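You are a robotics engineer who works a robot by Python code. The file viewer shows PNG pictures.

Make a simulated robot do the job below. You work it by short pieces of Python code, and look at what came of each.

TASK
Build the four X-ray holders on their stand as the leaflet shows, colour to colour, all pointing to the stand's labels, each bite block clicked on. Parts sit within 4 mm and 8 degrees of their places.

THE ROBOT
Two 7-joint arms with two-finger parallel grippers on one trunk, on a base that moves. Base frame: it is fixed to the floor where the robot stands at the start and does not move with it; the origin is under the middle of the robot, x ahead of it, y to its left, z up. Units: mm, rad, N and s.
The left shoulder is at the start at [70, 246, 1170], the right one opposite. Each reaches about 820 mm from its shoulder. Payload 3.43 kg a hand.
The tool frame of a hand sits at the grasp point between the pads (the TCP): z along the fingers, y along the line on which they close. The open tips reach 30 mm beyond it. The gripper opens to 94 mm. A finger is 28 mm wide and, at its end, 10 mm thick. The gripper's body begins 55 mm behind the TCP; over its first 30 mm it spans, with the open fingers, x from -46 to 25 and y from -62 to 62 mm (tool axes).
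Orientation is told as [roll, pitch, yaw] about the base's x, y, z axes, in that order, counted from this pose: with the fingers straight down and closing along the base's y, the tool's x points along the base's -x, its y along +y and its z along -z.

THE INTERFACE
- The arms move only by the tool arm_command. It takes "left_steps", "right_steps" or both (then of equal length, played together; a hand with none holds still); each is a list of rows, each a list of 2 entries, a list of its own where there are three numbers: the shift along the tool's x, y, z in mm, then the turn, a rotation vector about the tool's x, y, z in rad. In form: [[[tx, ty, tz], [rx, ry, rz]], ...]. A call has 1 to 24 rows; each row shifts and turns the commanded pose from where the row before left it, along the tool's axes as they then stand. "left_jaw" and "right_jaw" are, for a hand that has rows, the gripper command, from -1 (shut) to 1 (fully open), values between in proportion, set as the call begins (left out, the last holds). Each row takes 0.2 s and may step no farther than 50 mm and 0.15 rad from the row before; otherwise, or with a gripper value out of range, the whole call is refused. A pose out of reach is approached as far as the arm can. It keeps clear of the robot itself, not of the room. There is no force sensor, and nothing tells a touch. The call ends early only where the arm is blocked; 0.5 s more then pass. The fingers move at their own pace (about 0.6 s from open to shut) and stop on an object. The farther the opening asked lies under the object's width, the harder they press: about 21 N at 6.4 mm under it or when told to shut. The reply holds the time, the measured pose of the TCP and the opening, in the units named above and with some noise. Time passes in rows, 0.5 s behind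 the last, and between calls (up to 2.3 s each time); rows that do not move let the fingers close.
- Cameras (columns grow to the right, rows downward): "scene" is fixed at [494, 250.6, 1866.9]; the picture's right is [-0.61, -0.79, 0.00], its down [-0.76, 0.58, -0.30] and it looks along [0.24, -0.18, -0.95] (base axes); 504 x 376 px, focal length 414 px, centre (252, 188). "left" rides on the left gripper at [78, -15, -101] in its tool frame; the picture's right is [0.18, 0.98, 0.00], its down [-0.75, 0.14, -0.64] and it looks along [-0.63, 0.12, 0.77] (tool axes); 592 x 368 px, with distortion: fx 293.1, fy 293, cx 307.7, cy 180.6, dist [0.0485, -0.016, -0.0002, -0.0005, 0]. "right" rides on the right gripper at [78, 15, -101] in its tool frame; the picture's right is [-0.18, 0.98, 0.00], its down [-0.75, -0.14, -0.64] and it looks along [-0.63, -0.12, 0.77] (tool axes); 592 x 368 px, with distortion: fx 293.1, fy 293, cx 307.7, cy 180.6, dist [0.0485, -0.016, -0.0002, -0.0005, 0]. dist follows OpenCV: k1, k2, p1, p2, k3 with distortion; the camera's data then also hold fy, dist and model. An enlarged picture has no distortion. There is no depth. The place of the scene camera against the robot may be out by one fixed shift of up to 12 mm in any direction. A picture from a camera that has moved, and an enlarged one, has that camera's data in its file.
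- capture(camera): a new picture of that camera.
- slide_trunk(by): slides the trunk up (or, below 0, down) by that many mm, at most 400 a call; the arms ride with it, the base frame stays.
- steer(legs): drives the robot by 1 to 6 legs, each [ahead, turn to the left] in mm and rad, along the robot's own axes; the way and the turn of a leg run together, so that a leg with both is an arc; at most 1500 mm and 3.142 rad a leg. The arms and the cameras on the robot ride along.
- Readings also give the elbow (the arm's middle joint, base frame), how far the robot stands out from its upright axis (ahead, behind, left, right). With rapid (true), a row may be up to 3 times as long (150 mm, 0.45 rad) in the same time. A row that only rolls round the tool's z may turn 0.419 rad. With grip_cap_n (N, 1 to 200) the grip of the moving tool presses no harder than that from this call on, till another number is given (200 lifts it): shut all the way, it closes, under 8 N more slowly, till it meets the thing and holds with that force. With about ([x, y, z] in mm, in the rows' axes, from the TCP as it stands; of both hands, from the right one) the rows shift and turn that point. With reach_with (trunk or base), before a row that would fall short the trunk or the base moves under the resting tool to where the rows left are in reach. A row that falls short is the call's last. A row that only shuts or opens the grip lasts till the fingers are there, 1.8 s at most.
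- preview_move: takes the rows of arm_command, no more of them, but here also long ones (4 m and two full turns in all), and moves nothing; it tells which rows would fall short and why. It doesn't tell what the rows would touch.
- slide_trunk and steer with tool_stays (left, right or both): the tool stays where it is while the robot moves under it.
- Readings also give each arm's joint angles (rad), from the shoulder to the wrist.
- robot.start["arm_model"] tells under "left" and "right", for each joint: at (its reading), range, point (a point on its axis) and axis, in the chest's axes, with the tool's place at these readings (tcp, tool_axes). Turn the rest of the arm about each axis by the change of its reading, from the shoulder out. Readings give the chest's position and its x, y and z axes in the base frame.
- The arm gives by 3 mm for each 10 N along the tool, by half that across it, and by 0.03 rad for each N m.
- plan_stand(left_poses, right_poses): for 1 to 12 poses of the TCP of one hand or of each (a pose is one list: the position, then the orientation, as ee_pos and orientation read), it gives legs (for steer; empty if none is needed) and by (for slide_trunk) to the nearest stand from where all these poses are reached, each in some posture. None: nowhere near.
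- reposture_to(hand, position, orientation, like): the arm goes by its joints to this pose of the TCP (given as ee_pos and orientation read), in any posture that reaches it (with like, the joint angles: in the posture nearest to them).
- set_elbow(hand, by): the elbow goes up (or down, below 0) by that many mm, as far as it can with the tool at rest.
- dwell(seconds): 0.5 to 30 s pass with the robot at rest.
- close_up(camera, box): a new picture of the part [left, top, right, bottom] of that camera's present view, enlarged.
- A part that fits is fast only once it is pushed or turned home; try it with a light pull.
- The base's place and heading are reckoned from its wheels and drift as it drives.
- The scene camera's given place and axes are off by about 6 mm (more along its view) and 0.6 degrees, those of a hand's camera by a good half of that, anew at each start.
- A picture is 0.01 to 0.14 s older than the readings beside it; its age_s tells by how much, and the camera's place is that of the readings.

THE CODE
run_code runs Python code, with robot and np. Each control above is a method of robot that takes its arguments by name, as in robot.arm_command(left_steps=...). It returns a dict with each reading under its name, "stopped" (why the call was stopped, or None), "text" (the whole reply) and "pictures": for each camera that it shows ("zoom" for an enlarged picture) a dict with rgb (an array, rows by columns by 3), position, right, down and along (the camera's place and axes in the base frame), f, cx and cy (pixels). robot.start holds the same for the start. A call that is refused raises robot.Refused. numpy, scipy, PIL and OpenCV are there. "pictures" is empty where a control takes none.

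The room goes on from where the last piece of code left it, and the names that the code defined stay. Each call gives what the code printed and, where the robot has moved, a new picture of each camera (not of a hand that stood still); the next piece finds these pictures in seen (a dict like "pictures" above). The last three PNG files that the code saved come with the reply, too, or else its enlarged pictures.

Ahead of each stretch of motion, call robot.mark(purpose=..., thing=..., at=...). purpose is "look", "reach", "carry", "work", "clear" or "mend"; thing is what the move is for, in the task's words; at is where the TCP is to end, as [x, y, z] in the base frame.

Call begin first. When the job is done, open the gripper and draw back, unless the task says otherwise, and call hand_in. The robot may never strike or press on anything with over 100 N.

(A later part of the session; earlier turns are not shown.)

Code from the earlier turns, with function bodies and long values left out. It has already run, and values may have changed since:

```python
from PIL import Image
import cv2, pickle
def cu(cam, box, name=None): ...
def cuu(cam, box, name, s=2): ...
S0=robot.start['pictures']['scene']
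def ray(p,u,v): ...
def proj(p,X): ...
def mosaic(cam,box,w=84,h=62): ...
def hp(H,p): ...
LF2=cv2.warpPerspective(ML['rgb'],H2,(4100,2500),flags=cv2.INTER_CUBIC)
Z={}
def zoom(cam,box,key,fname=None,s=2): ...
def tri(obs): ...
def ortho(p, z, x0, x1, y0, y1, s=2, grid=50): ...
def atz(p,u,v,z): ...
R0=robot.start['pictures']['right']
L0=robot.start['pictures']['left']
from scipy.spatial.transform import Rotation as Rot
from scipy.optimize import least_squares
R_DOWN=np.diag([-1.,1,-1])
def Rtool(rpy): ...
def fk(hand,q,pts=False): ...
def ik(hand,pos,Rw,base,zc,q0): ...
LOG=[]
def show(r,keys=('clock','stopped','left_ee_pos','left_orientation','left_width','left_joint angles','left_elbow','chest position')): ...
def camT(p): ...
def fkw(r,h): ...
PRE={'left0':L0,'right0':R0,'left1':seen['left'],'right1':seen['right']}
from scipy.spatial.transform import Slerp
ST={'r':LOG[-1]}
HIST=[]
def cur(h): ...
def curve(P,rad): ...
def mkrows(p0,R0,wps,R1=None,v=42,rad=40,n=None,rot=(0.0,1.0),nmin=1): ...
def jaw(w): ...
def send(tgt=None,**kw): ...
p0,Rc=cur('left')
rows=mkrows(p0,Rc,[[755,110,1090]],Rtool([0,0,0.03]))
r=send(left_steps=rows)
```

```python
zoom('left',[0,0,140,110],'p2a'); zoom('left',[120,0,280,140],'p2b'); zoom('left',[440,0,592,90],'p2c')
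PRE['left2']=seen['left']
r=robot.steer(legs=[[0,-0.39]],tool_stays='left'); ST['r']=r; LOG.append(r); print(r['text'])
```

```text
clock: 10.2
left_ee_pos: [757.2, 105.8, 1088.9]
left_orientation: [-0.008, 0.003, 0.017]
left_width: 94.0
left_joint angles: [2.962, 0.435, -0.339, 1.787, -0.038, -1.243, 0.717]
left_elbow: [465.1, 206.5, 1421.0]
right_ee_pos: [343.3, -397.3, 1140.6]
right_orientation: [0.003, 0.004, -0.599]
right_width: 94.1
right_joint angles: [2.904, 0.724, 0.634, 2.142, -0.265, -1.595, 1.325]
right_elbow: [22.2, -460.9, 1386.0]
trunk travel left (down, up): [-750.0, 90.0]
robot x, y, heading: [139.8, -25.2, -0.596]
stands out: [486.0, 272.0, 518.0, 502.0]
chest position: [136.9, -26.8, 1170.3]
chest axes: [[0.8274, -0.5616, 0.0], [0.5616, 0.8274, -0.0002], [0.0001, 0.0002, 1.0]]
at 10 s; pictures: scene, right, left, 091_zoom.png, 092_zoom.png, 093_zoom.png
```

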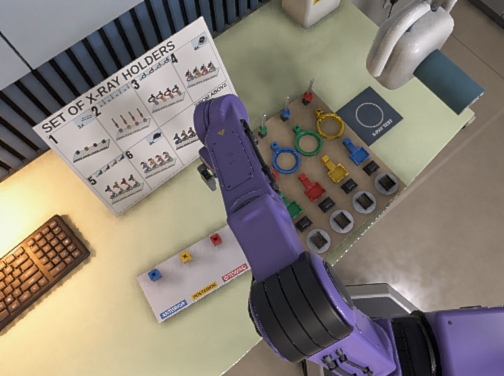

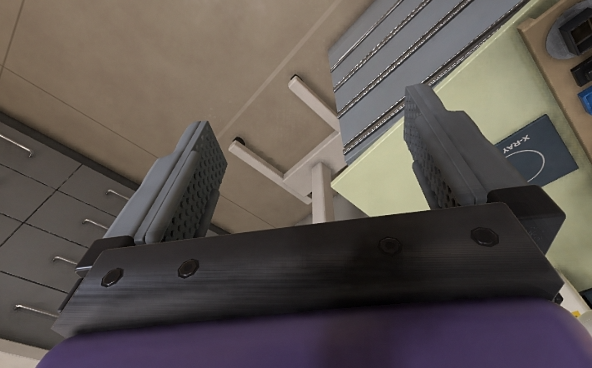

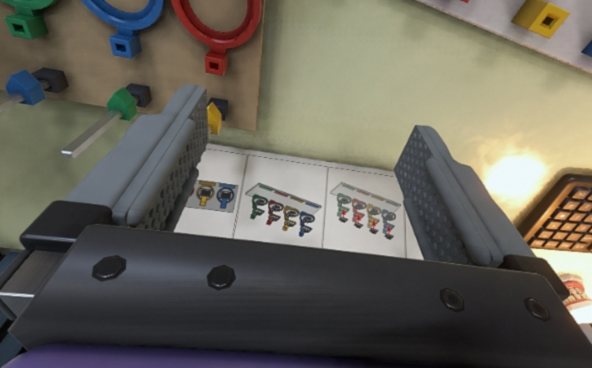

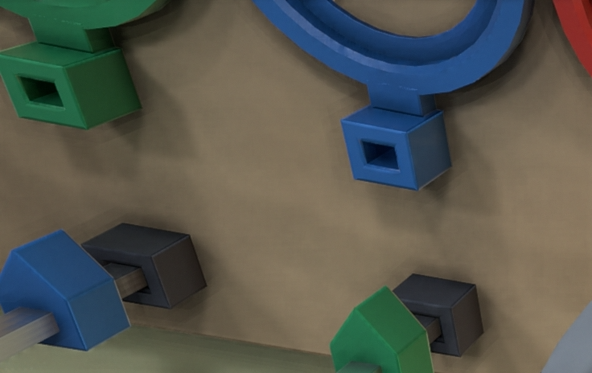

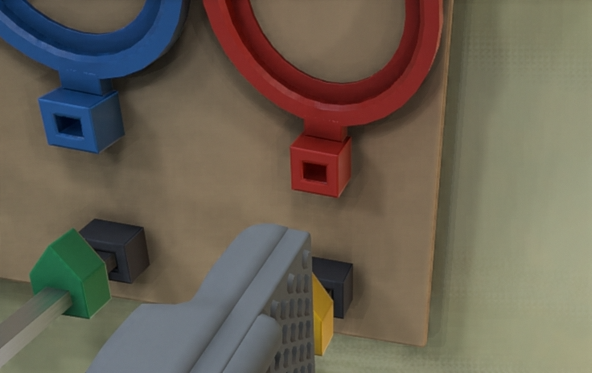

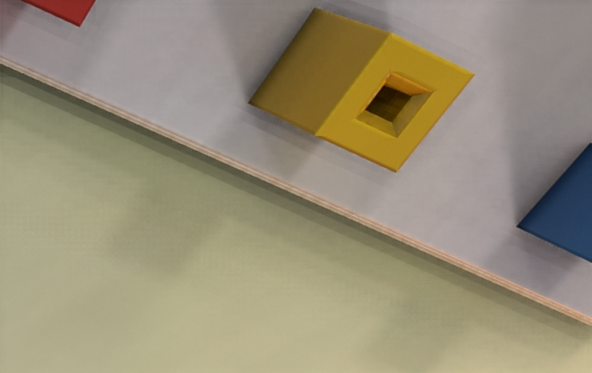

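```python
p0,Rc=cur('right')
for tgt,ori in [([363,-351,1080],[0,-1.15,0.855]),([380,-380,1080],[0,-1.15,0.8])]:
    rows=mkrows(p0,Rc,[tgt],Rtool(ori)); print(len(rows),robot.preview_move(right_steps=rows)['text'])
p0,Rc=cur('left')
for wps,ori in [([[832,30,1060],[832,30,960]],[0,0,0.03]),([[838,-191,1060],[838,-191,960]],[0,0,0.03]),([[705,366,1060],[705,366,960]],[0,0,-0.12]),([[650,366,1000],[650,366,970]],[0,0,-0.12]),([[677,126,1060],[677,126,960]],[0,0,-0.12]),([[625,132,1000],[625,132,970]],[0,0,-0.12]),([[540,20,1000],[540,20,925]],[0,0.25,0]),([[590,20,1000],[590,20,925]],[0,0,0])]:
    rows=mkrows(p0,Rc,wps,Rtool(ori)); print(wps[-1],len(rows),robot.preview_move(left_steps=rows)['text'])
```

```text
20 every row is in reach
20 every row is in reach
[832, 30, 960] 7 every row is in reach
[838, -191, 960] 13 every row is in reach
[705, 366, 960] 12 every row is in reach
[650, 366, 970] 11 every row is in reach
[677, 126, 960] 6 every row is in reach
[625, 132, 970] 6 every row is in reach
[540, 20, 925] 10 every row is in reach
[590, 20, 925] 9 every row is in reach
at 10 s; pictures: scene
```

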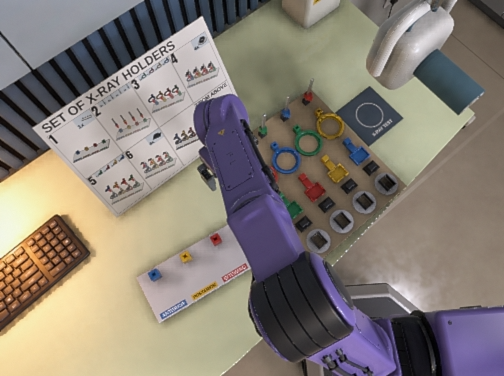

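```python
zoom('left',[0,0,140,110],'p3a'); zoom('left',[120,0,280,140],'p3b'); zoom('left',[440,0,592,90],'p3c'); zoom('left',[30,70,170,170],'p3d')
PRE['left3']=seen['left']; PRE['right3']=seen['right']
p0,Rc=cur('right')
robot.mark(purpose='look',thing='clearance of the X-ray tube head above the parts tray',at=[363,-351,1080])
r=send(right_steps=mkrows(p0,Rc,[[363,-351,1080]],Rtool([0,-1.15,0.855]))); print(r['text'])
```

```text
t 14.7 L [ 757.   106.  1088.9] [-4.  0. 17.] w 94.0 stopped None ["right joints allow a turn about the tool's z of: [3.84, -2.094]"]
clock: 14.7
left_ee_pos: [757.0, 106.0, 1088.9]
left_orientation: [-0.004, 0.0, 0.017]
left_width: 94.0
left_joint angles: [2.962, 0.435, -0.339, 1.785, -0.038, -1.244, 0.719]
left_elbow: [465.1, 206.5, 1421.0]
right_ee_pos: [364.0, -349.9, 1079.2]
right_orientation: [-0.011, -1.151, 0.863]
right_width: 94.1
right_joint angles: [2.36, 1.58, 0.738, 2.395, -0.443, -0.845, -0.873]
right_elbow: [-82.3, -523.0, 1167.0]
right joints allow a turn about the tool's z of: [3.84, -2.094]
trunk travel left (down, up): [-750.0, 90.0]
robot x, y, heading: [139.8, -25.2, -0.594]
stands out: [486.0, 272.0, 518.0, 603.0]
chest position: [136.8, -26.9, 1170.1]
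chest axes: [[0.8277, -0.5612, 0.0], [0.5612, 0.8277, -0.0001], [0.0001, 0.0, 1.0]]
at 15 s; pictures: scene, right, 108_zoom.png, 109_zoom.png, 110_zoom.png
```

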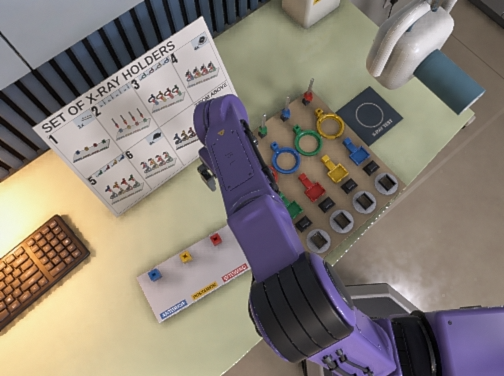

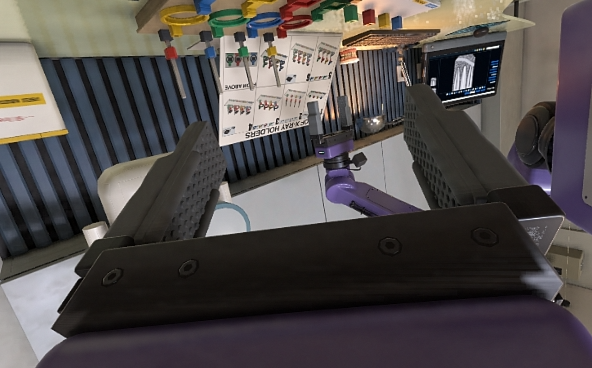

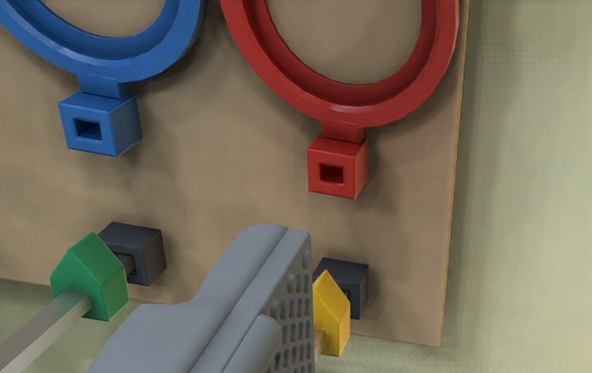

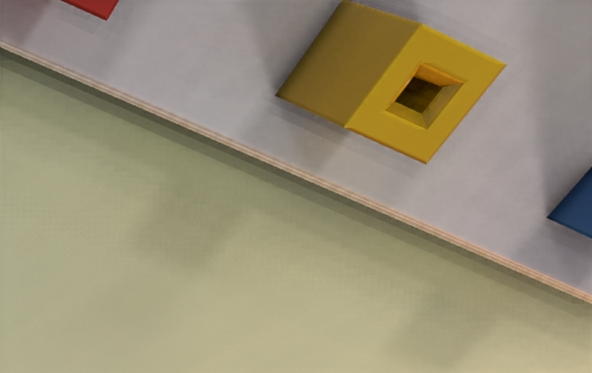

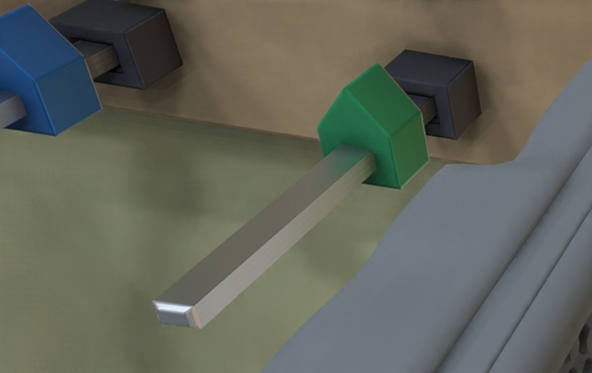

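```python
RV=seen['right']
def view(cam,X,half,key=None,fname=None,size=800,base=None,up=None):
    """virtual upright view centred on 3D point X, covering +-half mm"""
    b=base if base is not None else robot.capture(camera=cam)['pictures'][cam]
    X=np.array(X,float); o=np.array(b['position'],float); a=X-o; D=np.linalg.norm(a); a/=D
    upv=np.array([0,0,1.]) if up is None else np.array(up,float)
    if up is None and cam!='right': upv=np.array([1.,0,0.3])
    rt=np.cross(a,upv); rt/=np.linalg.norm(rt); dn=np.cross(a,rt)
    cs=np.array([X+half*(i*rt+j*dn) for i in(-1,0,1) for j in(-1,0,1)]); uv=proj(b,cs)
    Hh,Ww=b['rgb'].shape[:2]
    box=[max(0,int(uv[:,0].min())-1),max(0,int(uv[:,1].min())-1),min(Ww,int(uv[:,0].max())+2),min(Hh,int(uv[:,1].max())+2)]
    p=cu(cam,box); f=size/2*D/half
    g=(np.arange(size)+.5-size/2)/f; GX,GY=np.meshgrid(g,g)
    P=o+100*(a+GX.ravel()[:,None]*rt+GY.ravel()[:,None]*dn)
    p['position']=o
    m=(proj(p,P).reshape(size,size,2)-0.5).astype(np.float32)
    im=cv2.remap(p['rgb'],m[...,0],m[...,1],cv2.INTER_CUBIC)
    q=dict(rgb=im,position=o,right=rt,down=dn,along=a,f=f,cx=size/2,cy=size/2,cam=cam,src=p)
    if key: Z[key]=q
    if fname: Image.fromarray(im).save(fname)
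    return q
view('right',[600,-230,1230],170,'rhead','a.png')
view('right',[800,-100,960],130,'rrods','b.png')
view('right',[690,250,930],130,'rstand','c.png')
```

```text
at 15 s; pictures: a.png, b.png, c.png
```

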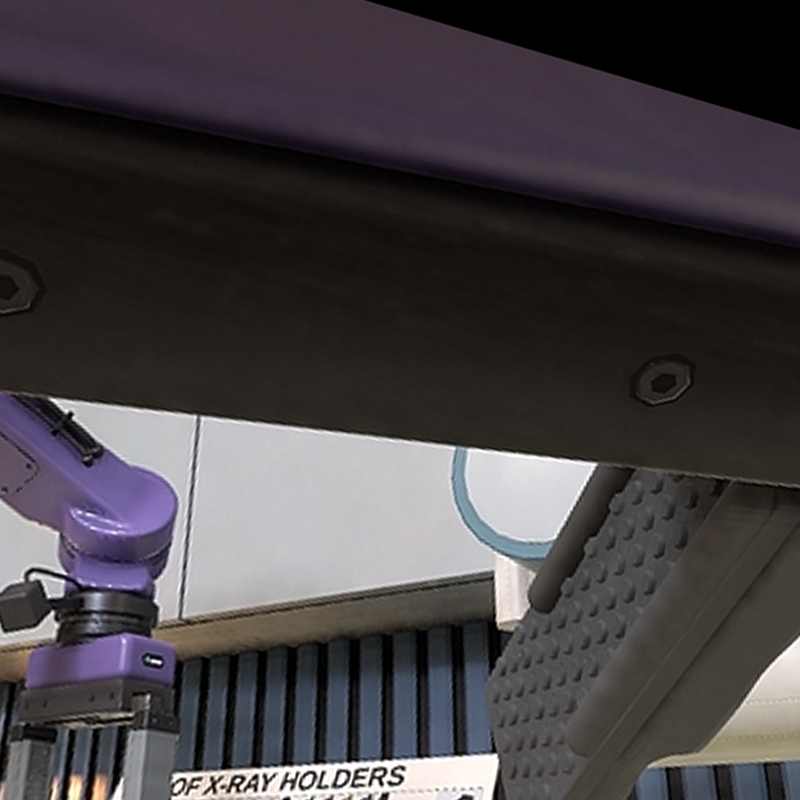

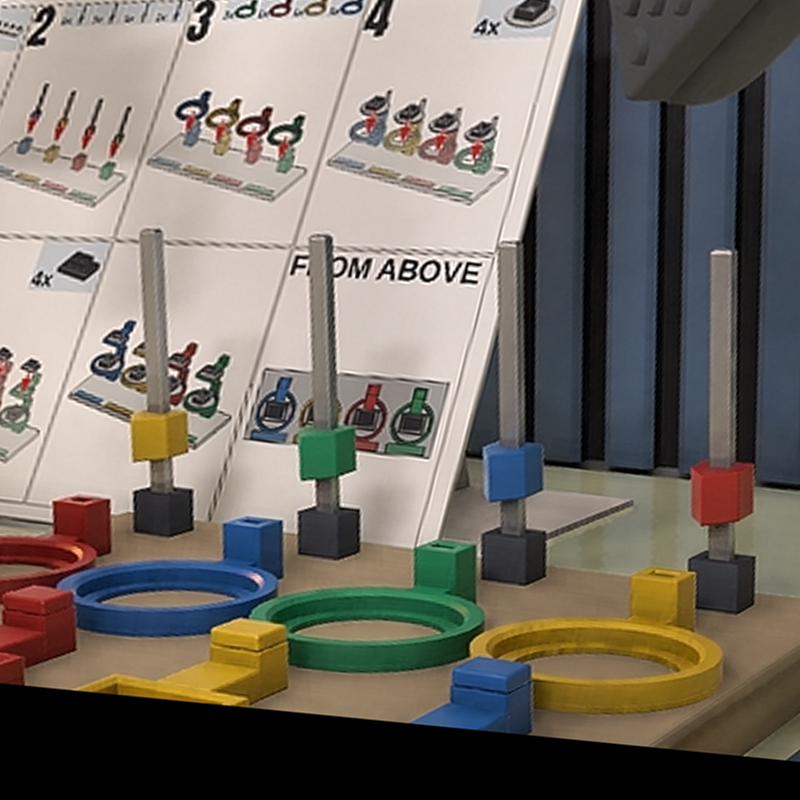

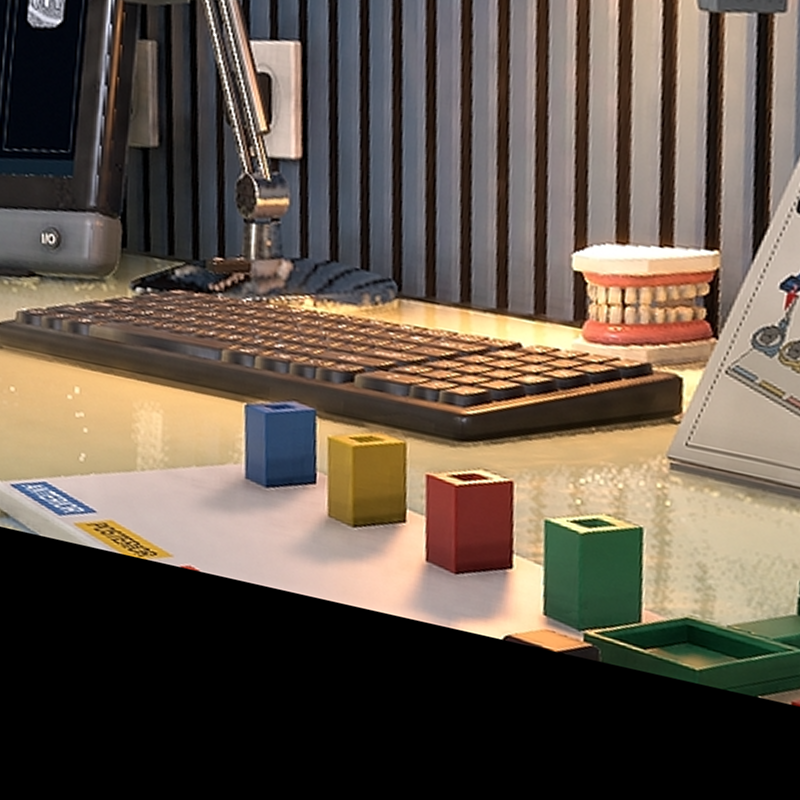

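```python
print('cone left',tri([(Z['rhead'],450,475),(Z['tube'],743,665)]))
view('right',[700,-330,1170],190,'rhead2','a.png')
view('right',[760,106,1200],130,'rgrip','b.png')
print('leaflet BR',tri([(Z['rrods'],440,545),(S0,247,139)]))
print('leaflet TR',tri([(RV,219,145),(S0,203,16)]))
```

```text
cone left (array([ 548.78, -280.36, 1168.22]), [np.float64(1.4596222443684652), np.float64(1.4596222443685791)])
leaflet BR (array([877.61, -36.67, 877.92]), [np.float64(29.796877808473706), np.float64(29.79687780847379)])
leaflet TR (array([1051.16,  -44.32, 1130.51]), [np.float64(0.16547587567728983), np.float64(0.16547587567712788)])
at 15 s; pictures: a.png, b.png
```

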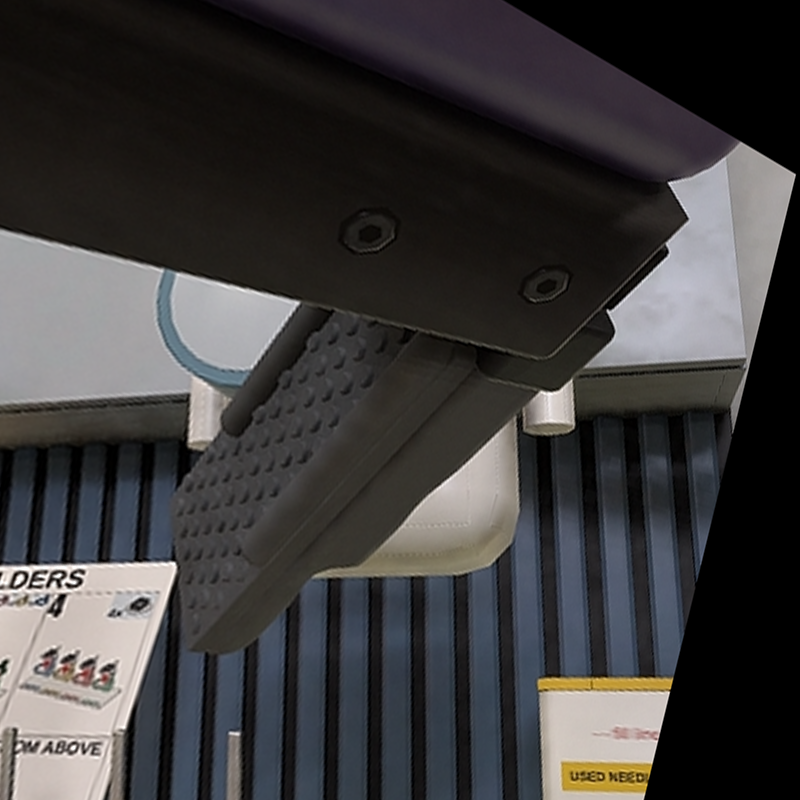

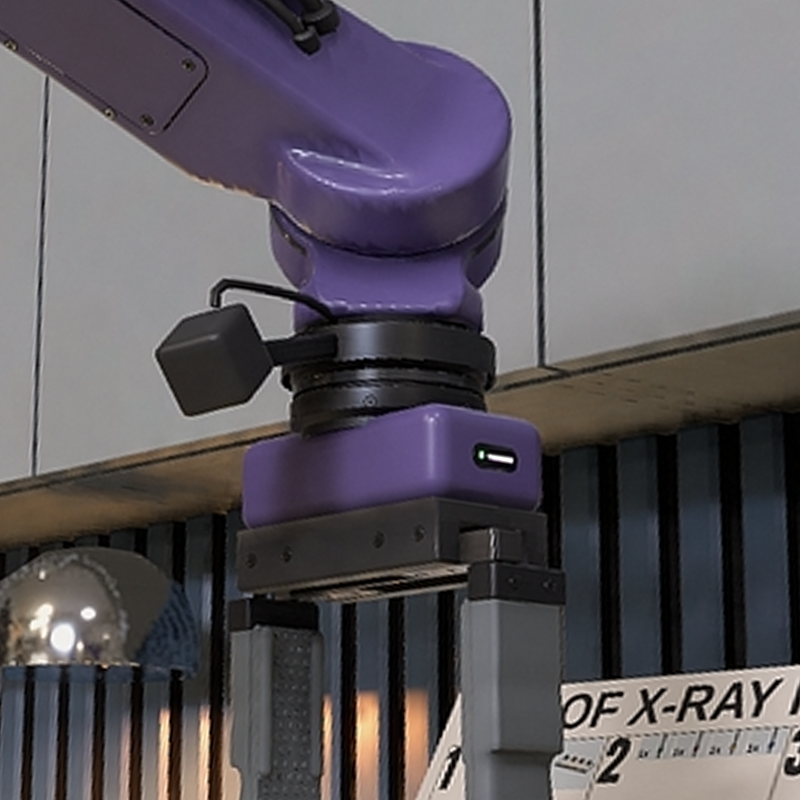

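```python
def corr(p,d):
    """apply a 6-dof correction (camera axes): d[:3] shift mm, d[3:] rotvec"""
    t,R=camT(p); R2=R@Rot.from_rotvec(d[3:]).as_matrix()
    q=dict(p); q['position']=t+R@np.array(d[:3]); q['right'],q['down'],q['along']=R2.T; return q
def corrw(p,d):
    """world-axes correction about the camera centre"""
    t,R=camT(p); R2=Rot.from_rotvec(d[3:]).as_matrix()@R
    q=dict(p); q['position']=t+np.array(d[:3]); q['right'],q['down'],q['along']=R2.T; return q
OBS={'rodR':[('rrods',723,251),('s2',450,88)],'rodB':[('rrods',511,242),('s2',166,298)],
'rodG':[('rrods',321,236),('s1',530,62),('p3d',356,630)],'rodY':[('rrods',151,230),('s1',231,286)],
'hubY':[('rrods',664,573),('s2',527,462)],'hubG':[('rrods',445,545),('s2',264,662)],
'hubB':[('rrods',253,521),('s1',653,415),('p3b',174,262)],'hubR':[('rrods',82,499),('s1',376,626),('p3b',662,348)],
'sB':[('rstand',281,405),('sS',180,430)],'sY':[('rstand',367,438),('sS',362,322),('p3c',854,192)],'sG':[('rstand',594,522),('sS',710,122)]}
names=list(OBS)
def res(x):
    D={'scene':x[:6],'right':x[6:12],'left':np.zeros(6)}; out=[]
    for i,n in enumerate(names):
        X=x[12+3*i:15+3*i]
        for k,u,v in OBS[n]:
            p=corrw(Z[k],D[Z[k]['cam']]); out+=list((proj(p,X)[0]-[u,v])*np.linalg.norm(X-p['position'])/p['f']/0.4)
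    out+=list(x[:3]/8)+list(x[3:6]/0.008)+list(x[6:9]/3)+list(x[9:12]/0.005)
    return np.array(out)
x0=np.r_[np.zeros(12),np.concatenate([tri([(Z[k],u,v) for k,u,v in OBS[n]])[0] for n in names])]
s=least_squares(res,x0,x_scale='jac'); print(s.x[:3],s.x[3:6]*1000,s.x[6:9],s.x[9:12]*1000); print(s.fun.round(1))
for i,n in enumerate(names): print(n,s.x[12+3*i:15+3*i])
DW={'scene':s.x[:6],'right':s.x[6:12],'left':np.zeros(6)}
def C(k): 
    p=Z[k] if isinstance(k,str) else k
    return corrw(p,DW[p['cam']])
print('cone',tri([(C('rhead'),450,475),(C('tube'),743,665)]))
print('yokeL',tri([(C('rhead2'),205,440),(C('tube'),265,440)]))
```

```text
[-3.97 -2.8  12.59] [  4.06  -1.52 -10.27] [-1.24  1.94  6.03] [ 7.79 -7.09  2.37]
[ 0.5 -0.3 -0.2  0.5 -0.3  0.2  0.1 -0.3 -0.3  0.2  0.3 -0.1 -0.   0.3  0.  -0.  -0.   0.   0.2 -0.1 -0.1  0.2  0.1 -0.1 -0.   0.1  0.1 -0.3  0.3
 -0.8  0.7 -0.5 -0.9  0.4  0.  -0.2 -0.5  0.5 -0.4  0.1 -0.1 -0.4  1.1 -0.4 -0.2  1.1 -0.2 -0.3 -0.2  0.1 -0.  -0.2 -0.5 -0.4  1.6  0.5 -0.2 -1.3
 -0.4  0.6  2.   1.6 -1.4  0.5]
rodR [ 828.93 -195.01 1022.08]
rodB [ 827.47 -120.85 1022.92]
rodG [ 825.68  -46.47 1023.25]
rodY [ 823.65   27.74 1023.95]
hubY [ 785.95 -196.42  929.21]
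hubG [ 784.52 -121.79  929.71]
hubB [782.77 -47.85 930.19]
hubR [781.19  26.78 930.45]
sB [704.95 366.23 927.98]
sY [695.12 286.2  927.2 ]
sG [674.6  127.29 925.69]
cone (array([ 540.53, -282.57, 1175.22]), [np.float64(0.6899420972703518), np.float64(0.6899420972704516)])
yokeL (array([ 701.37, -225.15, 1166.66]), [np.float64(1.8301641168706755), np.float64(1.8301641168706686)])
at 15 s; pictures: none, as the robot has not moved
```

```python
def sdbox(P,c,h,r,yaw):
    Q=(P-c)@Rot.from_euler('z',yaw).as_matrix(); q=np.abs(Q)-(np.array(h)-r)
    return np.linalg.norm(np.maximum(q,0),axis=-1)+np.minimum(q.max(-1),0)-r
sil=[(C('tube'),u,v) for u,v in [(210,375),(213,340),(250,235),(287,160),(315,125),(345,518),(385,517),(430,490),(480,445),(300,490),(230,425),(640,280),(690,215),(716,165),(717,110),(695,78)]]
sil+=[(C('rhead2'),u,v) for u,v in [(315,577),(400,575),(470,572),(505,555),(520,520),(518,420)]]
RAYS=[ray(*a) for a in sil]; ts=np.linspace(250,1100,500)
def rs(x): return np.r_[[sdbox(o+ts[:,None]*d,x[:3],x[3:6],x[6],x[7]).min() for o,d in RAYS],(x[2]-1173)/2]
s=least_squares(rs,[700,-325,1173,55,90,75,25,0.1]); print(s.x,s.fun.round(1)); HEAD=s.x
print('yokeR',atz(C('rhead2'),550,425,1165), 'cone right',atz(C('tube'),900,522,1173),'cone base',atz(C('tube'),480,428,1173))
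for z in (1200,1250,1280,1300): print(z, atz(C('tube'),330,260,z),atz(C('tube'),400,170,z),atz(C('tube'),590,55,z))
```

```text
[ 712.57 -320.12 1169.79   45.     57.94   63.85 -727.23    0.02] [-2.3 -1.4  0.4 -0.7  0.  -0.2 -0.8  1.3 -0.2  2.4  3.  -0.3  0.8 -1.1 -0.3  1.9  1.8  2.   1.5 -5.5 -1.4 -0.5 -1.6]
yokeR [ 705.83 -397.31 1165.  ] cone right [ 545.01 -363.3  1173.  ] cone base [ 657.25 -279.04 1173.  ]
1200 [ 727.74 -265.29 1200.  ] [ 739.11 -308.66 1200.  ] [ 732.73 -392.85 1200.  ]
1250 [ 710.25 -227.53 1250.  ] [ 720.79 -267.71 1250.  ] [ 714.87 -345.71 1250.  ]
1280 [ 699.75 -204.88 1280.  ] [ 709.79 -243.14 1280.  ] [ 704.15 -317.42 1280.  ]
1300 [ 692.76 -189.78 1300.  ] [ 702.46 -226.76 1300.  ] [ 697.01 -298.57 1300.  ]
at 15 s; pictures: none, as the robot has not moved
```

```python
s=least_squares(rs,[700,-320,1173,55,80,75,25,0.02],bounds=([600,-400,1100,20,20,20,10,-0.2],[800,-200,1250,120,130,130,45,0.3])); print(s.x,s.fun.round(1)); HEAD=s.x
for z in (1100,1130,1173): print(z,[atz(C('tube'),u,v,z)[:2] for u,v in [(210,375),(230,425),(300,490),(345,518),(385,517)]])
Image.fromarray(LF2[1400:2400,2050:4100]).save('c.png')
```

```text
[ 710.61 -314.04 1176.33   48.74   65.55   74.77   27.63    0.01] [-1.3 -0.8  1.8  0.3 -0.3  0.   0.3  0.2 -1.5 -0.1  0.6 -0.4  1.   0.2  0.5  0.3  0.   0.3 -0.2 -0.4 -0.7  0.1  1.7]
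1100 [array([ 753.64, -270.09]), array([ 733.13, -261.21]), array([ 696.84, -262.62]), array([ 678.03, -267.51]), array([ 669.23, -279.36])]
1130 [array([ 743.5 , -250.16]), array([ 723.77, -241.62]), array([ 688.88, -242.98]), array([ 670.8 , -247.68]), array([ 662.33, -259.07])]
1173 [array([ 728.96, -221.59]), array([ 710.36, -213.54]), array([ 677.47, -214.82]), array([ 660.43, -219.25]), array([ 652.45, -229.99])]
at 15 s; pictures: none, as the robot has not moved
```

```python
view('right',[815,-185,965],70,'r_a','a.png',size=1000)
view('right',[660,-90,925],70,'r_b','b.png',size=1000)
view('right',[810,0,965],70,'r_c','c.png',size=1000)
```

```text
at 15 s; pictures: a.png, b.png, c.png
```

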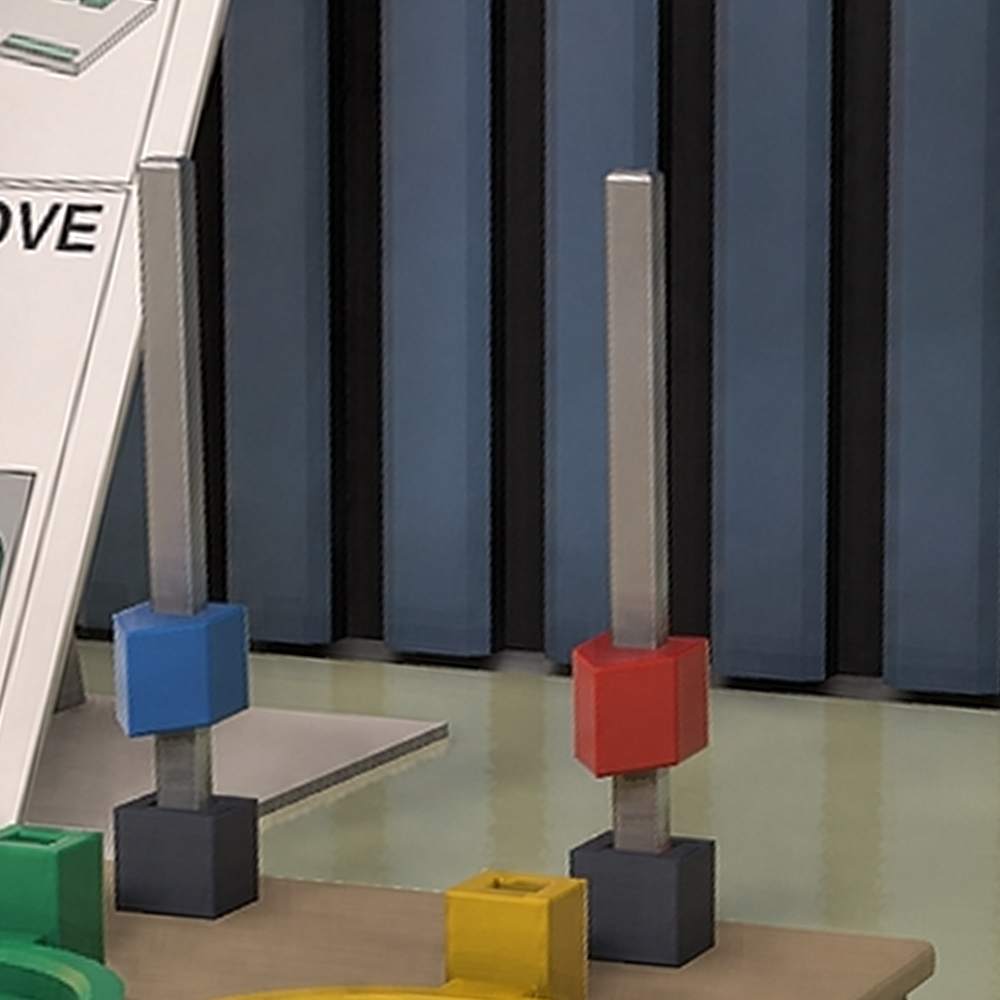

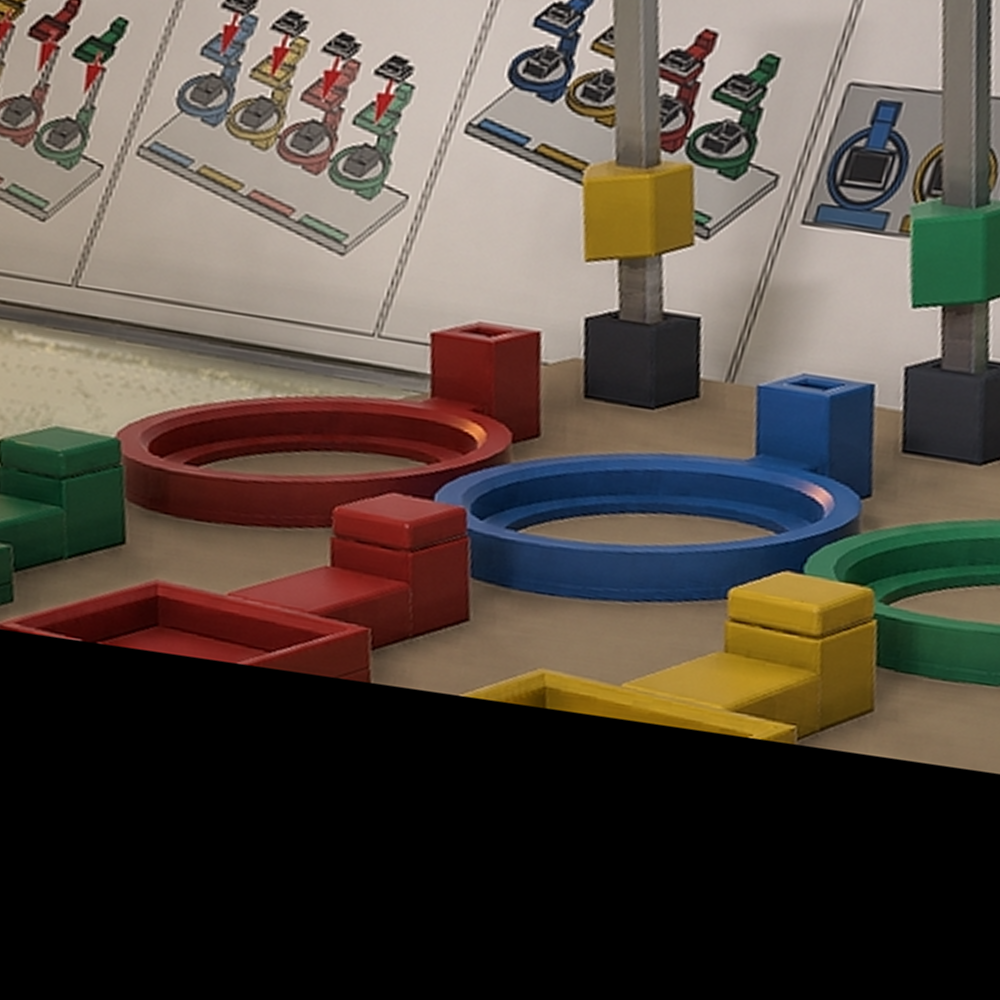

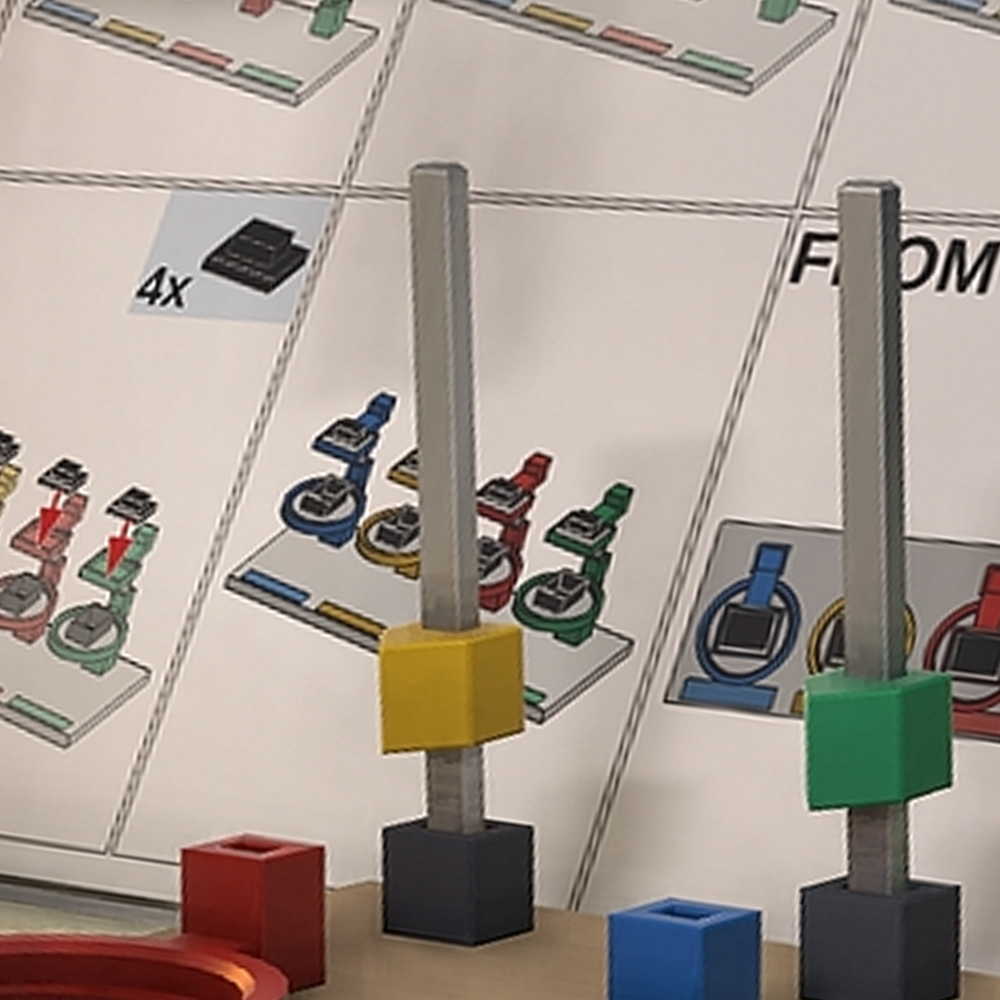

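```python
from scipy.ndimage import map_coordinates, gaussian_filter
DIM=dict(rw=3.2,peg=28.,ch=17.,rt=84.,cw=8.,cb=8.,cf=8.,nose=17.,
 tw=8.,th=15., sw=11.,sh=28.,sc=5.7,
 hw=8.,hh=20.,hc=4.3,rx=49.,ro=34.,ri=30.,rh=10.,rl=23.5,rlz=3.,
 bw=8.,bh=19.,ah=9.,aw=8.,bx0=33.,bx1=66.,by=22.,bth=10.,
 dr=28.,dh=2.,kx=17.,ky=13.,kh=14.,
 ex=13.,ey=18.,eh=5.,fx=7.,fy=11.,fh=12.)
def rect(x0,x1,y0,y1): return [(x0,y0),(x1,y0),(x1,y1),(x0,y1)]
def pedges(poly,z0,z1,top=True,bot=True,vert=True):
    E=[];n=len(poly)
    for i in range(n):
        a,b=poly[i],poly[(i+1)%n]
        if top:E.append([(*a,z1),(*b,z1)])
        if bot:E.append([(*a,z0),(*b,z0)])
        if vert:E.append([(*a,z0),(*a,z1)])
    return E
def circ(cx,r,z,n=48):
    t=np.linspace(0,2*np.pi,n+1); P=np.stack([cx+r*np.cos(t),r*np.sin(t),np.full(n+1,z)],1)
    return [[P[i],P[i+1]] for i in range(n)]
def sq(w): return rect(-w,w,-w,w)
def model(tp,D):
    # returns edges (n,2,3), solids
    if tp=='rod':
        pe=[(D['cb'],-D['cw']),(D['cb'],D['cw']),(-D['cf'],D['cw']),(-D['nose'],0),(-D['cf'],-D['cw'])]
        E=pedges(pe,0,D['ch'])+pedges(sq(D['rw']),D['ch']+2,D['rt']-2,0,0)+pedges(sq(D['rw']),-D['peg']+2,-1,0,0)+pedges(sq(D['rw']-0.8),0,D['rt'],1,0,0)
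        S=[('p',pe,0,D['ch']),('p',sq(D['rw']),-D['peg'],D['rt']-0.8)]
    elif tp=='tsock':
        E=pedges(sq(D['tw']),0,D['th']); S=[('p',sq(D['tw']),0,D['th'])]
    elif tp=='ssock':  # origin at top centre
        E=pedges(sq(D['sw']),-D['sh'],0)+pedges(sq(D['sc']),0,0,1,0,0); S=[('p',sq(D['sw']),-D['sh'],0)]
    elif tp=='ring':
        E=pedges(sq(D['hw']),0,D['hh'])+pedges(sq(D['hc']),0,D['hh'],1,0,0)+circ(-D['rx'],D['ro'],D['rh'])+circ(-D['rx'],D['ro'],0)+circ(-D['rx'],D['rl'],D['rlz'])
        S=[('p',sq(D['hw']),0,D['hh']),('a',-D['rx'],D['ro']-5,D['ro'],0,D['rh']),('a',-D['rx'],D['rl'],D['ro'],0,D['rlz']),('p',rect(-17,0,-5.5,5.5),0,D['rh']-1)]
    elif tp=='block':
        tr=rect(-D['bx1'],-D['bx0'],-D['by'],D['by']); ar=rect(-D['bx0'],-D['bw'],-D['aw'],D['aw'])
        E=pedges(sq(D['bw']),0,D['bh'])+pedges(tr,0,D['bth'])
        for y in(-D['aw'],D['aw']):
            for z in (0,D['ah']): E.append([(-D['bx0'],y,z),(-D['bw'],y,z)])
        S=[('p',sq(D['bw']),0,D['bh']),('p',tr,0,D['bth']),('p',ar,0,D['ah'])]
    elif tp=='coll':
        bx=rect(-D['kx'],D['kx'],-D['ky'],D['ky'])
        E=pedges(bx,D['dh'],D['kh'])+circ(0,D['dr'],D['dh'])
        S=[('p',bx,0,D['kh']),('a',0,-1,D['dr'],0,D['dh'])]
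    elif tp=='sens':
        b=rect(-D['ex'],D['ex'],-D['ey'],D['ey']); f=rect(-D['fx'],D['fx'],-D['fy'],D['fy'])
        E=pedges(b,0,D['eh'])+pedges(f,D['eh'],D['fh'],1,0,0)
        S=[('p',b,0,D['eh']),('p',f,0,D['fh'])]
    return np.array(E,float),S
def inside(S,P,m=0.25):
    out=np.zeros(P.shape[:-1],bool)
    for s in S:
        if s[0]=='p':
            poly=np.array(s[1],float); ok=(P[...,2]>s[2]+m)&(P[...,2]<s[3]-m); c=poly.mean(0)
            for i in range(len(poly)):
                a,b=poly[i],poly[(i+1)%len(poly)]; nn=np.array([b[1]-a[1],a[0]-b[0]]); nn/=np.linalg.norm(nn)
                if nn@(c-a)>0: nn=-nn
                ok&=((P[...,0]-a[0])*nn[0]+(P[...,1]-a[1])*nn[1])<-m
        else:
            rr=np.hypot(P[...,0]-s[1],P[...,1]); ok=(rr>s[2]+m)&(rr<s[3]-m)&(P[...,2]>s[4]+m)&(P[...,2]<s[5]-m)
        out|=ok
    return out
def handsol(w,g=1.0):
    h=w/2
    return [('p',rect(-14-g,14+g,h-0.2,h+10+g),-10,30+g),('p',rect(-14-g,14+g,-h-10-g,-h+0.2),-10,30+g),
            ('p',rect(-15-g,15+g,h-0.2,h+19+g),-55,2),('p',rect(-15-g,15+g,-h-19-g,-h+0.2),-55,2),('p',rect(-27,27,-64,64),-115,-53)]
MOUNT={'left':(np.array([79.,-15,-101.4]),None),'right':(np.array([76.6,13.7,-100.3]),None)}
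for h,M in (('left',[[183.5,983.0,0.2],[-754,141,-641.5],[-630.6,117.5,767.1]]),('right',[[-184.1,982.9,-0.2],[-754.7,-141.5,-640.5],[-629.6,-117.8,768]])):
    U,_,Vt=np.linalg.svd(np.array(M).T); MOUNT[h]=(MOUNT[h][0],U@Vt)
def toolpose(p,h='left'):
    t,R=camT(p); Rt=R@MOUNT[h][1].T; return t-Rt@MOUNT[h][0],Rt
def P6(x): return np.array(x[:3],float),Rot.from_euler('xyz',x[3:6]).as_matrix()
PAR={}   # name -> vector
for c in('left','right','scene'): PAR['cam_'+c]=np.zeros(6)
IM={}    # key -> dict(pic, cam, st, state{objname: parname}, w, tool)
def objtype(n): return n.split('_')[0]
def campose(im,par):
    t,R=im['t'],im['R']; d=par['cam_'+im['cam']]
    t=t+R@d[:3]; R=R@Rot.from_rotvec(d[3:]).as_matrix()
    k='st_'+im['st']
    if k in par:
        d=par[k]; t=t+d[:3]; R=Rot.from_rotvec(d[3:]).as_matrix()@R
    return t,R
def objpose(im,pn,par):
    t,R=P6(par[pn])
    if pn.endswith('@'):   # held: pose in the left tool frame (after R_DOWN)
        tt,Rt=im['tool']; k='st_'+im['lst']
        if k in par:
            d=par[k]; dR=Rot.from_rotvec(d[3:]).as_matrix(); c=tt+Rt@MOUNT['left'][0]; tt=c+d[:3]+dR@(tt-c); Rt=dR@Rt
        Rt=Rt@R_DOWN; return tt+Rt@t,Rt@R
    return t,R
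def pp(im,t,R,X):
    c=(X-t)@R; p=im['pic']; return np.stack([p['cx']+p['f']*c[...,0]/c[...,2],p['cy']+p['f']*c[...,1]/c[...,2]],-1),c[...,2]
def visible(im,X,t,par,D):
    d=t-X; L=np.linalg.norm(d,axis=1,keepdims=True); d=d/L
    ts=np.r_[np.arange(0.7,12,0.6),np.arange(12,220,1.5)]
    P=X[:,None,:]+d[:,None,:]*ts[None,:,None]; okd=ts[None,:]<L-15
    hid=np.zeros(len(X),bool)
    for pn in im['objs']:
        o,R=objpose(im,pn,par); Q=(P-o)@R; near=(np.abs(Q).max(-1)<90)&okd
        if near.any():
            ins=np.zeros(near.shape,bool); ins[near]=inside(model(objtype(pn),D)[1],Q[near]); hid|=ins.any(1)
    if im.get('tool') is not None:
        tt,Rt=im['tool']
        if im['cam']=='left':   # keep the fingers rigid to the corrected camera
            t0,R0_=campose(dict(im,st='-'),par); t1,R1=campose(im,par); dR=R1@R0_.T; tt=t1+dR@(tt-t0); Rt=dR@Rt
        Q=(P-tt)@Rt-FOFF; hid|=(inside(handsol(im['w']),Q,0)&okd).any(1)
    return ~hid
FOFF=np.zeros(3)
def samples(im,pn,par,D,step=1.2):
    E,_=model(objtype(pn),D); ei=[];tt=[]
    for i,e in enumerate(E):
        L=np.linalg.norm(e[1]-e[0]); st=step if L<40 else 2*step
        if L<5: ts=[0.25,0.75] if L>2.5 else [0.5]
        else: ts=np.arange(1.2,L-1.19,st); ts=(ts+(L-1.2-ts[-1])/2)/L
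        ei+=[i]*len(ts); tt+=list(ts)
    ei=np.array(ei);tt=np.array(tt)
    o,R=objpose(im,pn,par); t,Rc=campose(im,par)
    X=(E[ei,0]*(1-tt[:,None])+E[ei,1]*tt[:,None])@R.T+o
    T=(E[ei,1]-E[ei,0])@R.T; T/=np.linalg.norm(T,axis=1,keepdims=True)
    uv,zc=pp(im,t,Rc,X); Hh,Ww=im['pic']['rgb'].shape[:2]
    ok=(zc>20)&(uv[:,0]>8)&(uv[:,0]<Ww-8)&(uv[:,1]>8)&(uv[:,1]<Hh-8)
    if ok.sum()==0: return None
    ei,tt,X,T,uv,zc=[a[ok] for a in(ei,tt,X,T,uv,zc)]
    ok=visible(im,X,t,par,D)
    if ok.sum()==0: return None
    ei,tt,X,T,uv,zc=[a[ok] for a in(ei,tt,X,T,uv,zc)]
    tg=pp(im,t,Rc,X+T*0.5)[0]-uv; tg/=np.linalg.norm(tg,axis=1,keepdims=True)+1e-9
    return dict(ei=ei,tt=tt,uv=uv,tg=tg,n=np.stack([-tg[:,1],tg[:,0]],1),mm=zc/im['pic']['f'])
def measure(im,S,rng):
    if 'g' not in im: im['g']=np.stack([gaussian_filter(np.sqrt(im['pic']['rgb'][...,c].astype(np.float32)+8)*16,0.9) for c in range(3)])
    rp=max(3.,rng/np.median(S['mm'])); ss=np.arange(-rp-1,rp+1.01,0.5); aa=np.array([-3,-1.5,0,1.5,3])
    P=S['uv'][:,None,None,:]+S['n'][:,None,None,:]*ss[None,:,None,None]+S['tg'][:,None,None,:]*aa[None,None,:,None]-0.5
    V=np.stack([map_coordinates(im['g'][c],[P[...,1],P[...,0]],order=1,mode='nearest').mean(2) for c in range(3)],-1)
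    G=np.linalg.norm(V[:,4:]-V[:,:-4],axis=-1)/2; s2=ss[2:-2]
    pk=np.zeros_like(G,bool); pk[:,1:-1]=(G[:,1:-1]>=G[:,:-2])&(G[:,1:-1]>G[:,2:])
    sc=np.where(pk,np.sqrt(G)*np.exp(-0.5*(s2/(0.8*rp))**2),0); j=sc.argmax(1); i=np.arange(len(j)); j=np.clip(j,1,len(s2)-2)
    a,b,c=G[i,j-1],G[i,j],G[i,j+1]; off=s2[j]+0.5*np.clip(0.5*(a-c)/np.minimum(a-2*b+c,-1e-6),-1,1)
    ok=(sc.max(1)>0)&(b>1.5)
    M={k:v[ok] for k,v in S.items()}; M['q']=M['uv']+M['n']*off[ok,None]; M['w']=np.clip(b[ok]/6,0.3,1)
    return M
def fit(keys,free,dims=(),rngs=(2.5,1.5,0.8,0.6),use=None,prior=None,verbose=True,par=None):
    """free: {parname: list of indices}; prior: {parname:(mean,sigma)}"""
    par=PAR if par is None else par; prior=prior or {}
    idx=[(n,i) for n,ii in free.items() for i in ii]
    for rng in rngs:
        MS_=[]
        for k in keys:
            im=IM[k]
            for pn in im['objs']:
                if use is not None and pn not in use: continue
                if pn in im.get('skip',()): continue
                S=samples(im,pn,par,DIM)
                if S is None: continue
                M=measure(im,S,rng)
                if len(M['ei'])>3: MS_.append((k,pn,M))
        def one(m,pa,mods):
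            k,pn,M=m; im=IM[k]; E=mods[objtype(pn)]; o,R=objpose(im,pn,pa); t,Rc=campose(im,pa)
            X=(E[M['ei'],0]*(1-M['tt'][:,None])+E[M['ei'],1]*M['tt'][:,None])@R.T+o
            return ((pp(im,t,Rc,X)[0]-M['q'])*M['n']).sum(1)*M['mm']
        tps={objtype(m[1]) for m in MS_}
        ofs=np.r_[0,np.cumsum([len(m[2]['ei']) for m in MS_])]
        W0=np.concatenate([m[2]['w']*IM[m[0]].get('wt',1.) for m in MS_])
        for it in range(4):
            mods={tp:model(tp,DIM)[0] for tp in tps}
            r0=[one(m,par,mods) for m in MS_]; r=np.concatenate(r0); J=np.zeros((len(r),len(idx)+len(dims)))
            for c,(n,i) in enumerate(idx):
                e=1e-3 if i<3 else 1e-5; pa=dict(par); pa[n]=par[n].copy(); pa[n][i]+=e
                for a,m in enumerate(MS_):
                    im=IM[m[0]]
                    if n==m[1] or n=='cam_'+im['cam'] or n=='st_'+im['st'] or (m[1].endswith('@') and n=='st_'+im['lst']): J[ofs[a]:ofs[a+1],c]=(one(m,pa,mods)-r0[a])/e
            for c,dn in enumerate(dims):
                D2=dict(DIM); D2[dn]+=1e-3; m2={tp:model(tp,D2)[0] for tp in tps}
                for a,m in enumerate(MS_):
                    if not np.array_equal(m2[objtype(m[1])],mods[objtype(m[1])]): J[ofs[a]:ofs[a+1],len(idx)+c]=(one(m,par,m2)-r0[a])/1e-3
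            sg=max(0.15,rng*0.3); w=W0**2/(1+(r/sg)**2)/0.6**2
            A=J.T@(J*w[:,None]); b=-J.T@(w*r)
            for c,(n,i) in enumerate(idx):
                if n in prior: mu,sd=prior[n]; A[c,c]+=1/sd[i]**2; b[c]+=(mu[i]-par[n][i])/sd[i]**2
                else: A[c,c]+=1e-2 if i<3 else 30
            for c in range(len(dims)): A[len(idx)+c,len(idx)+c]+=0.3
            dx=np.linalg.solve(A,b)
            for c,(n,i) in enumerate(idx): par[n]=par[n].copy(); par[n][i]+=dx[c]
            for c,dn in enumerate(dims): DIM[dn]+=dx[len(idx)+c]
    sd=np.sqrt(np.diag(np.linalg.inv(A))); global LASTSD,LASTM; LASTSD={a:s_ for a,s_ in zip(idx,sd)}; LASTM=(MS_,r0)
    if verbose:
        print('n',len(r),'med|r|',np.median(np.abs(r)).round(3))
        for n in free: print(n,fmt(par[n]),'sd',np.array([LASTSD.get((n,i),0)*(1 if i<3 else 1000) for i in range(6)]).round(2))
        if dims: print({d:round(float(DIM[d]),2) for d in dims})
def fmt(x): return np.r_[x[:3],np.array(x[3:])*1000].round(2)
def overlay(k,s=2,par=None,crop=None):
    par=par or PAR; im=IM[k]; I=cv2.resize(im['pic']['rgb'],None,fx=s,fy=s,interpolation=cv2.INTER_CUBIC)
    for pn in im['objs']:
        S=samples(im,pn,par,DIM,0.8)
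        if S is None: continue
        for u,v in S['uv']*s: cv2.circle(I,(int((u-.5)*8),int((v-.5)*8)),9,(0,255,255) if not pn.endswith('@') else (255,0,255),-1,cv2.LINE_AA,3)
    return I
def sheet(keys,fname,s=1.5,cols=2,raw=False,rot=True):
    Is=[cv2.resize(IM[k]['pic']['rgb'],None,fx=s,fy=s,interpolation=cv2.INTER_CUBIC) if raw else overlay(k,s) for k in keys]
    Is=[np.ascontiguousarray(I[::-1,::-1]) if rot and IM[k]['cam']!='scene' else I for I,k in zip(Is,keys)]
    h=max(I.shape[0] for I in Is); w=max(I.shape[1] for I in Is); cols=min(cols,len(Is)); rows=-(-len(Is)//cols); O=np.zeros((rows*h,cols*w,3),np.uint8)
    for i,(I,k) in enumerate(zip(Is,keys)):
        O[i//cols*h:i//cols*h+I.shape[0],i%cols*w:i%cols*w+I.shape[1]]=I; cv2.putText(O,k,(i%cols*w+5,i//cols*h+18),0,0.6,(255,255,0),2)
    Image.fromarray(O).save(fname)
NOW=[]   # objects in the room as they stand now
STN={'n':0}
def addim(key,p,cam,st,objs,tool=None,w=94,lst=None,wt=1.):
    t,R=camT(p); IM[key]=dict(pic=p,cam=cam,st=st,objs=list(objs),t=t,R=R,tool=tool,w=w,lst=lst or st,wt=wt); return key
def shot(cam,X,half,key,objs=None,wt=1.,minbox=True):
    b=BASE[cam]; X=np.array(X,float); t,R=camT(b); im0=dict(t=t,R=R,cam=cam,st='-'); t2,R2=campose(im0,PAR)
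    q=dict(b); q['position']=t2; q['right'],q['down'],q['along']=R2.T
    hs=np.broadcast_to(half,3); cs=np.array([X+hs*[i,j,k] for i in(-1,1) for j in(-1,1) for k in(-1,1)]); uv=proj(q,cs)
    Hh,Ww=b['rgb'].shape[:2]; lo=np.maximum(uv.min(0),0); hi=np.minimum(uv.max(0),[Ww,Hh])
    if (hi-lo).min()<4: print('out of view',key); return None
    c=(lo+hi)/2; hw=np.maximum((hi-lo)/2,[Ww/12,Hh/12] if minbox else 0); c=np.clip(c,hw,np.array([Ww,Hh])-hw)
    box=[int(max(0,c[0]-hw[0])),int(max(0,c[1]-hw[1])),int(min(Ww,c[0]+hw[0]+1)),int(min(Hh,c[1]+hw[1]+1))]
    p=cu(cam,box); n=STN['n']
    return addim(key,p,cam,{'left':'L%d'%n,'right':'R%d'%n,'scene':'S'}[cam],NOW if objs is None else objs,toolpose(BASE['left']),ST['r']['left_width'],'L%d'%n,wt)
BASE={}
STA={}
def station():
    STN['n']+=1
    for c in('left','right','scene'): BASE[c]=robot.capture(camera=c)['pictures'][c]
    STA[STN['n']]=dict(r=ST['r'],left=BASE['left'],right=BASE['right']); t,R=toolpose(BASE['left'])
    print('station',STN['n'],'tool by cam',t.round(2),(Rot.from_matrix(R@R_DOWN).as_euler('xyz')*1000).round(1),'right cam',BASE['right']['position'],(np.array(BASE['right']['along'])*1000))
    return STN['n']
station()
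print(PRE['left3']['position'],PRE['left3']['along']*1000,BASE['left']['position'],BASE['left']['along']*1000)
for c in('scene','right'):
    t,R=camT(BASE[c]); d=DW[c]; PAR['cam_'+c]=np.r_[R.T@d[:3],R.T@d[3:]]
```

```text
station 1 tool by cam [ 757.05  106.29 1088.98] [-4.6  1.9 17.2] right cam [ 271.7 -434.3 1048.5] [718.5 644.  262.7]
[ 678.5   90.4 1190.5] [ 627.6  123.5 -768.7] [ 678.5   90.4 1190.6] [ 627.2  124.8 -768.8]
at 15 s; pictures: none, as the robot has not moved
```

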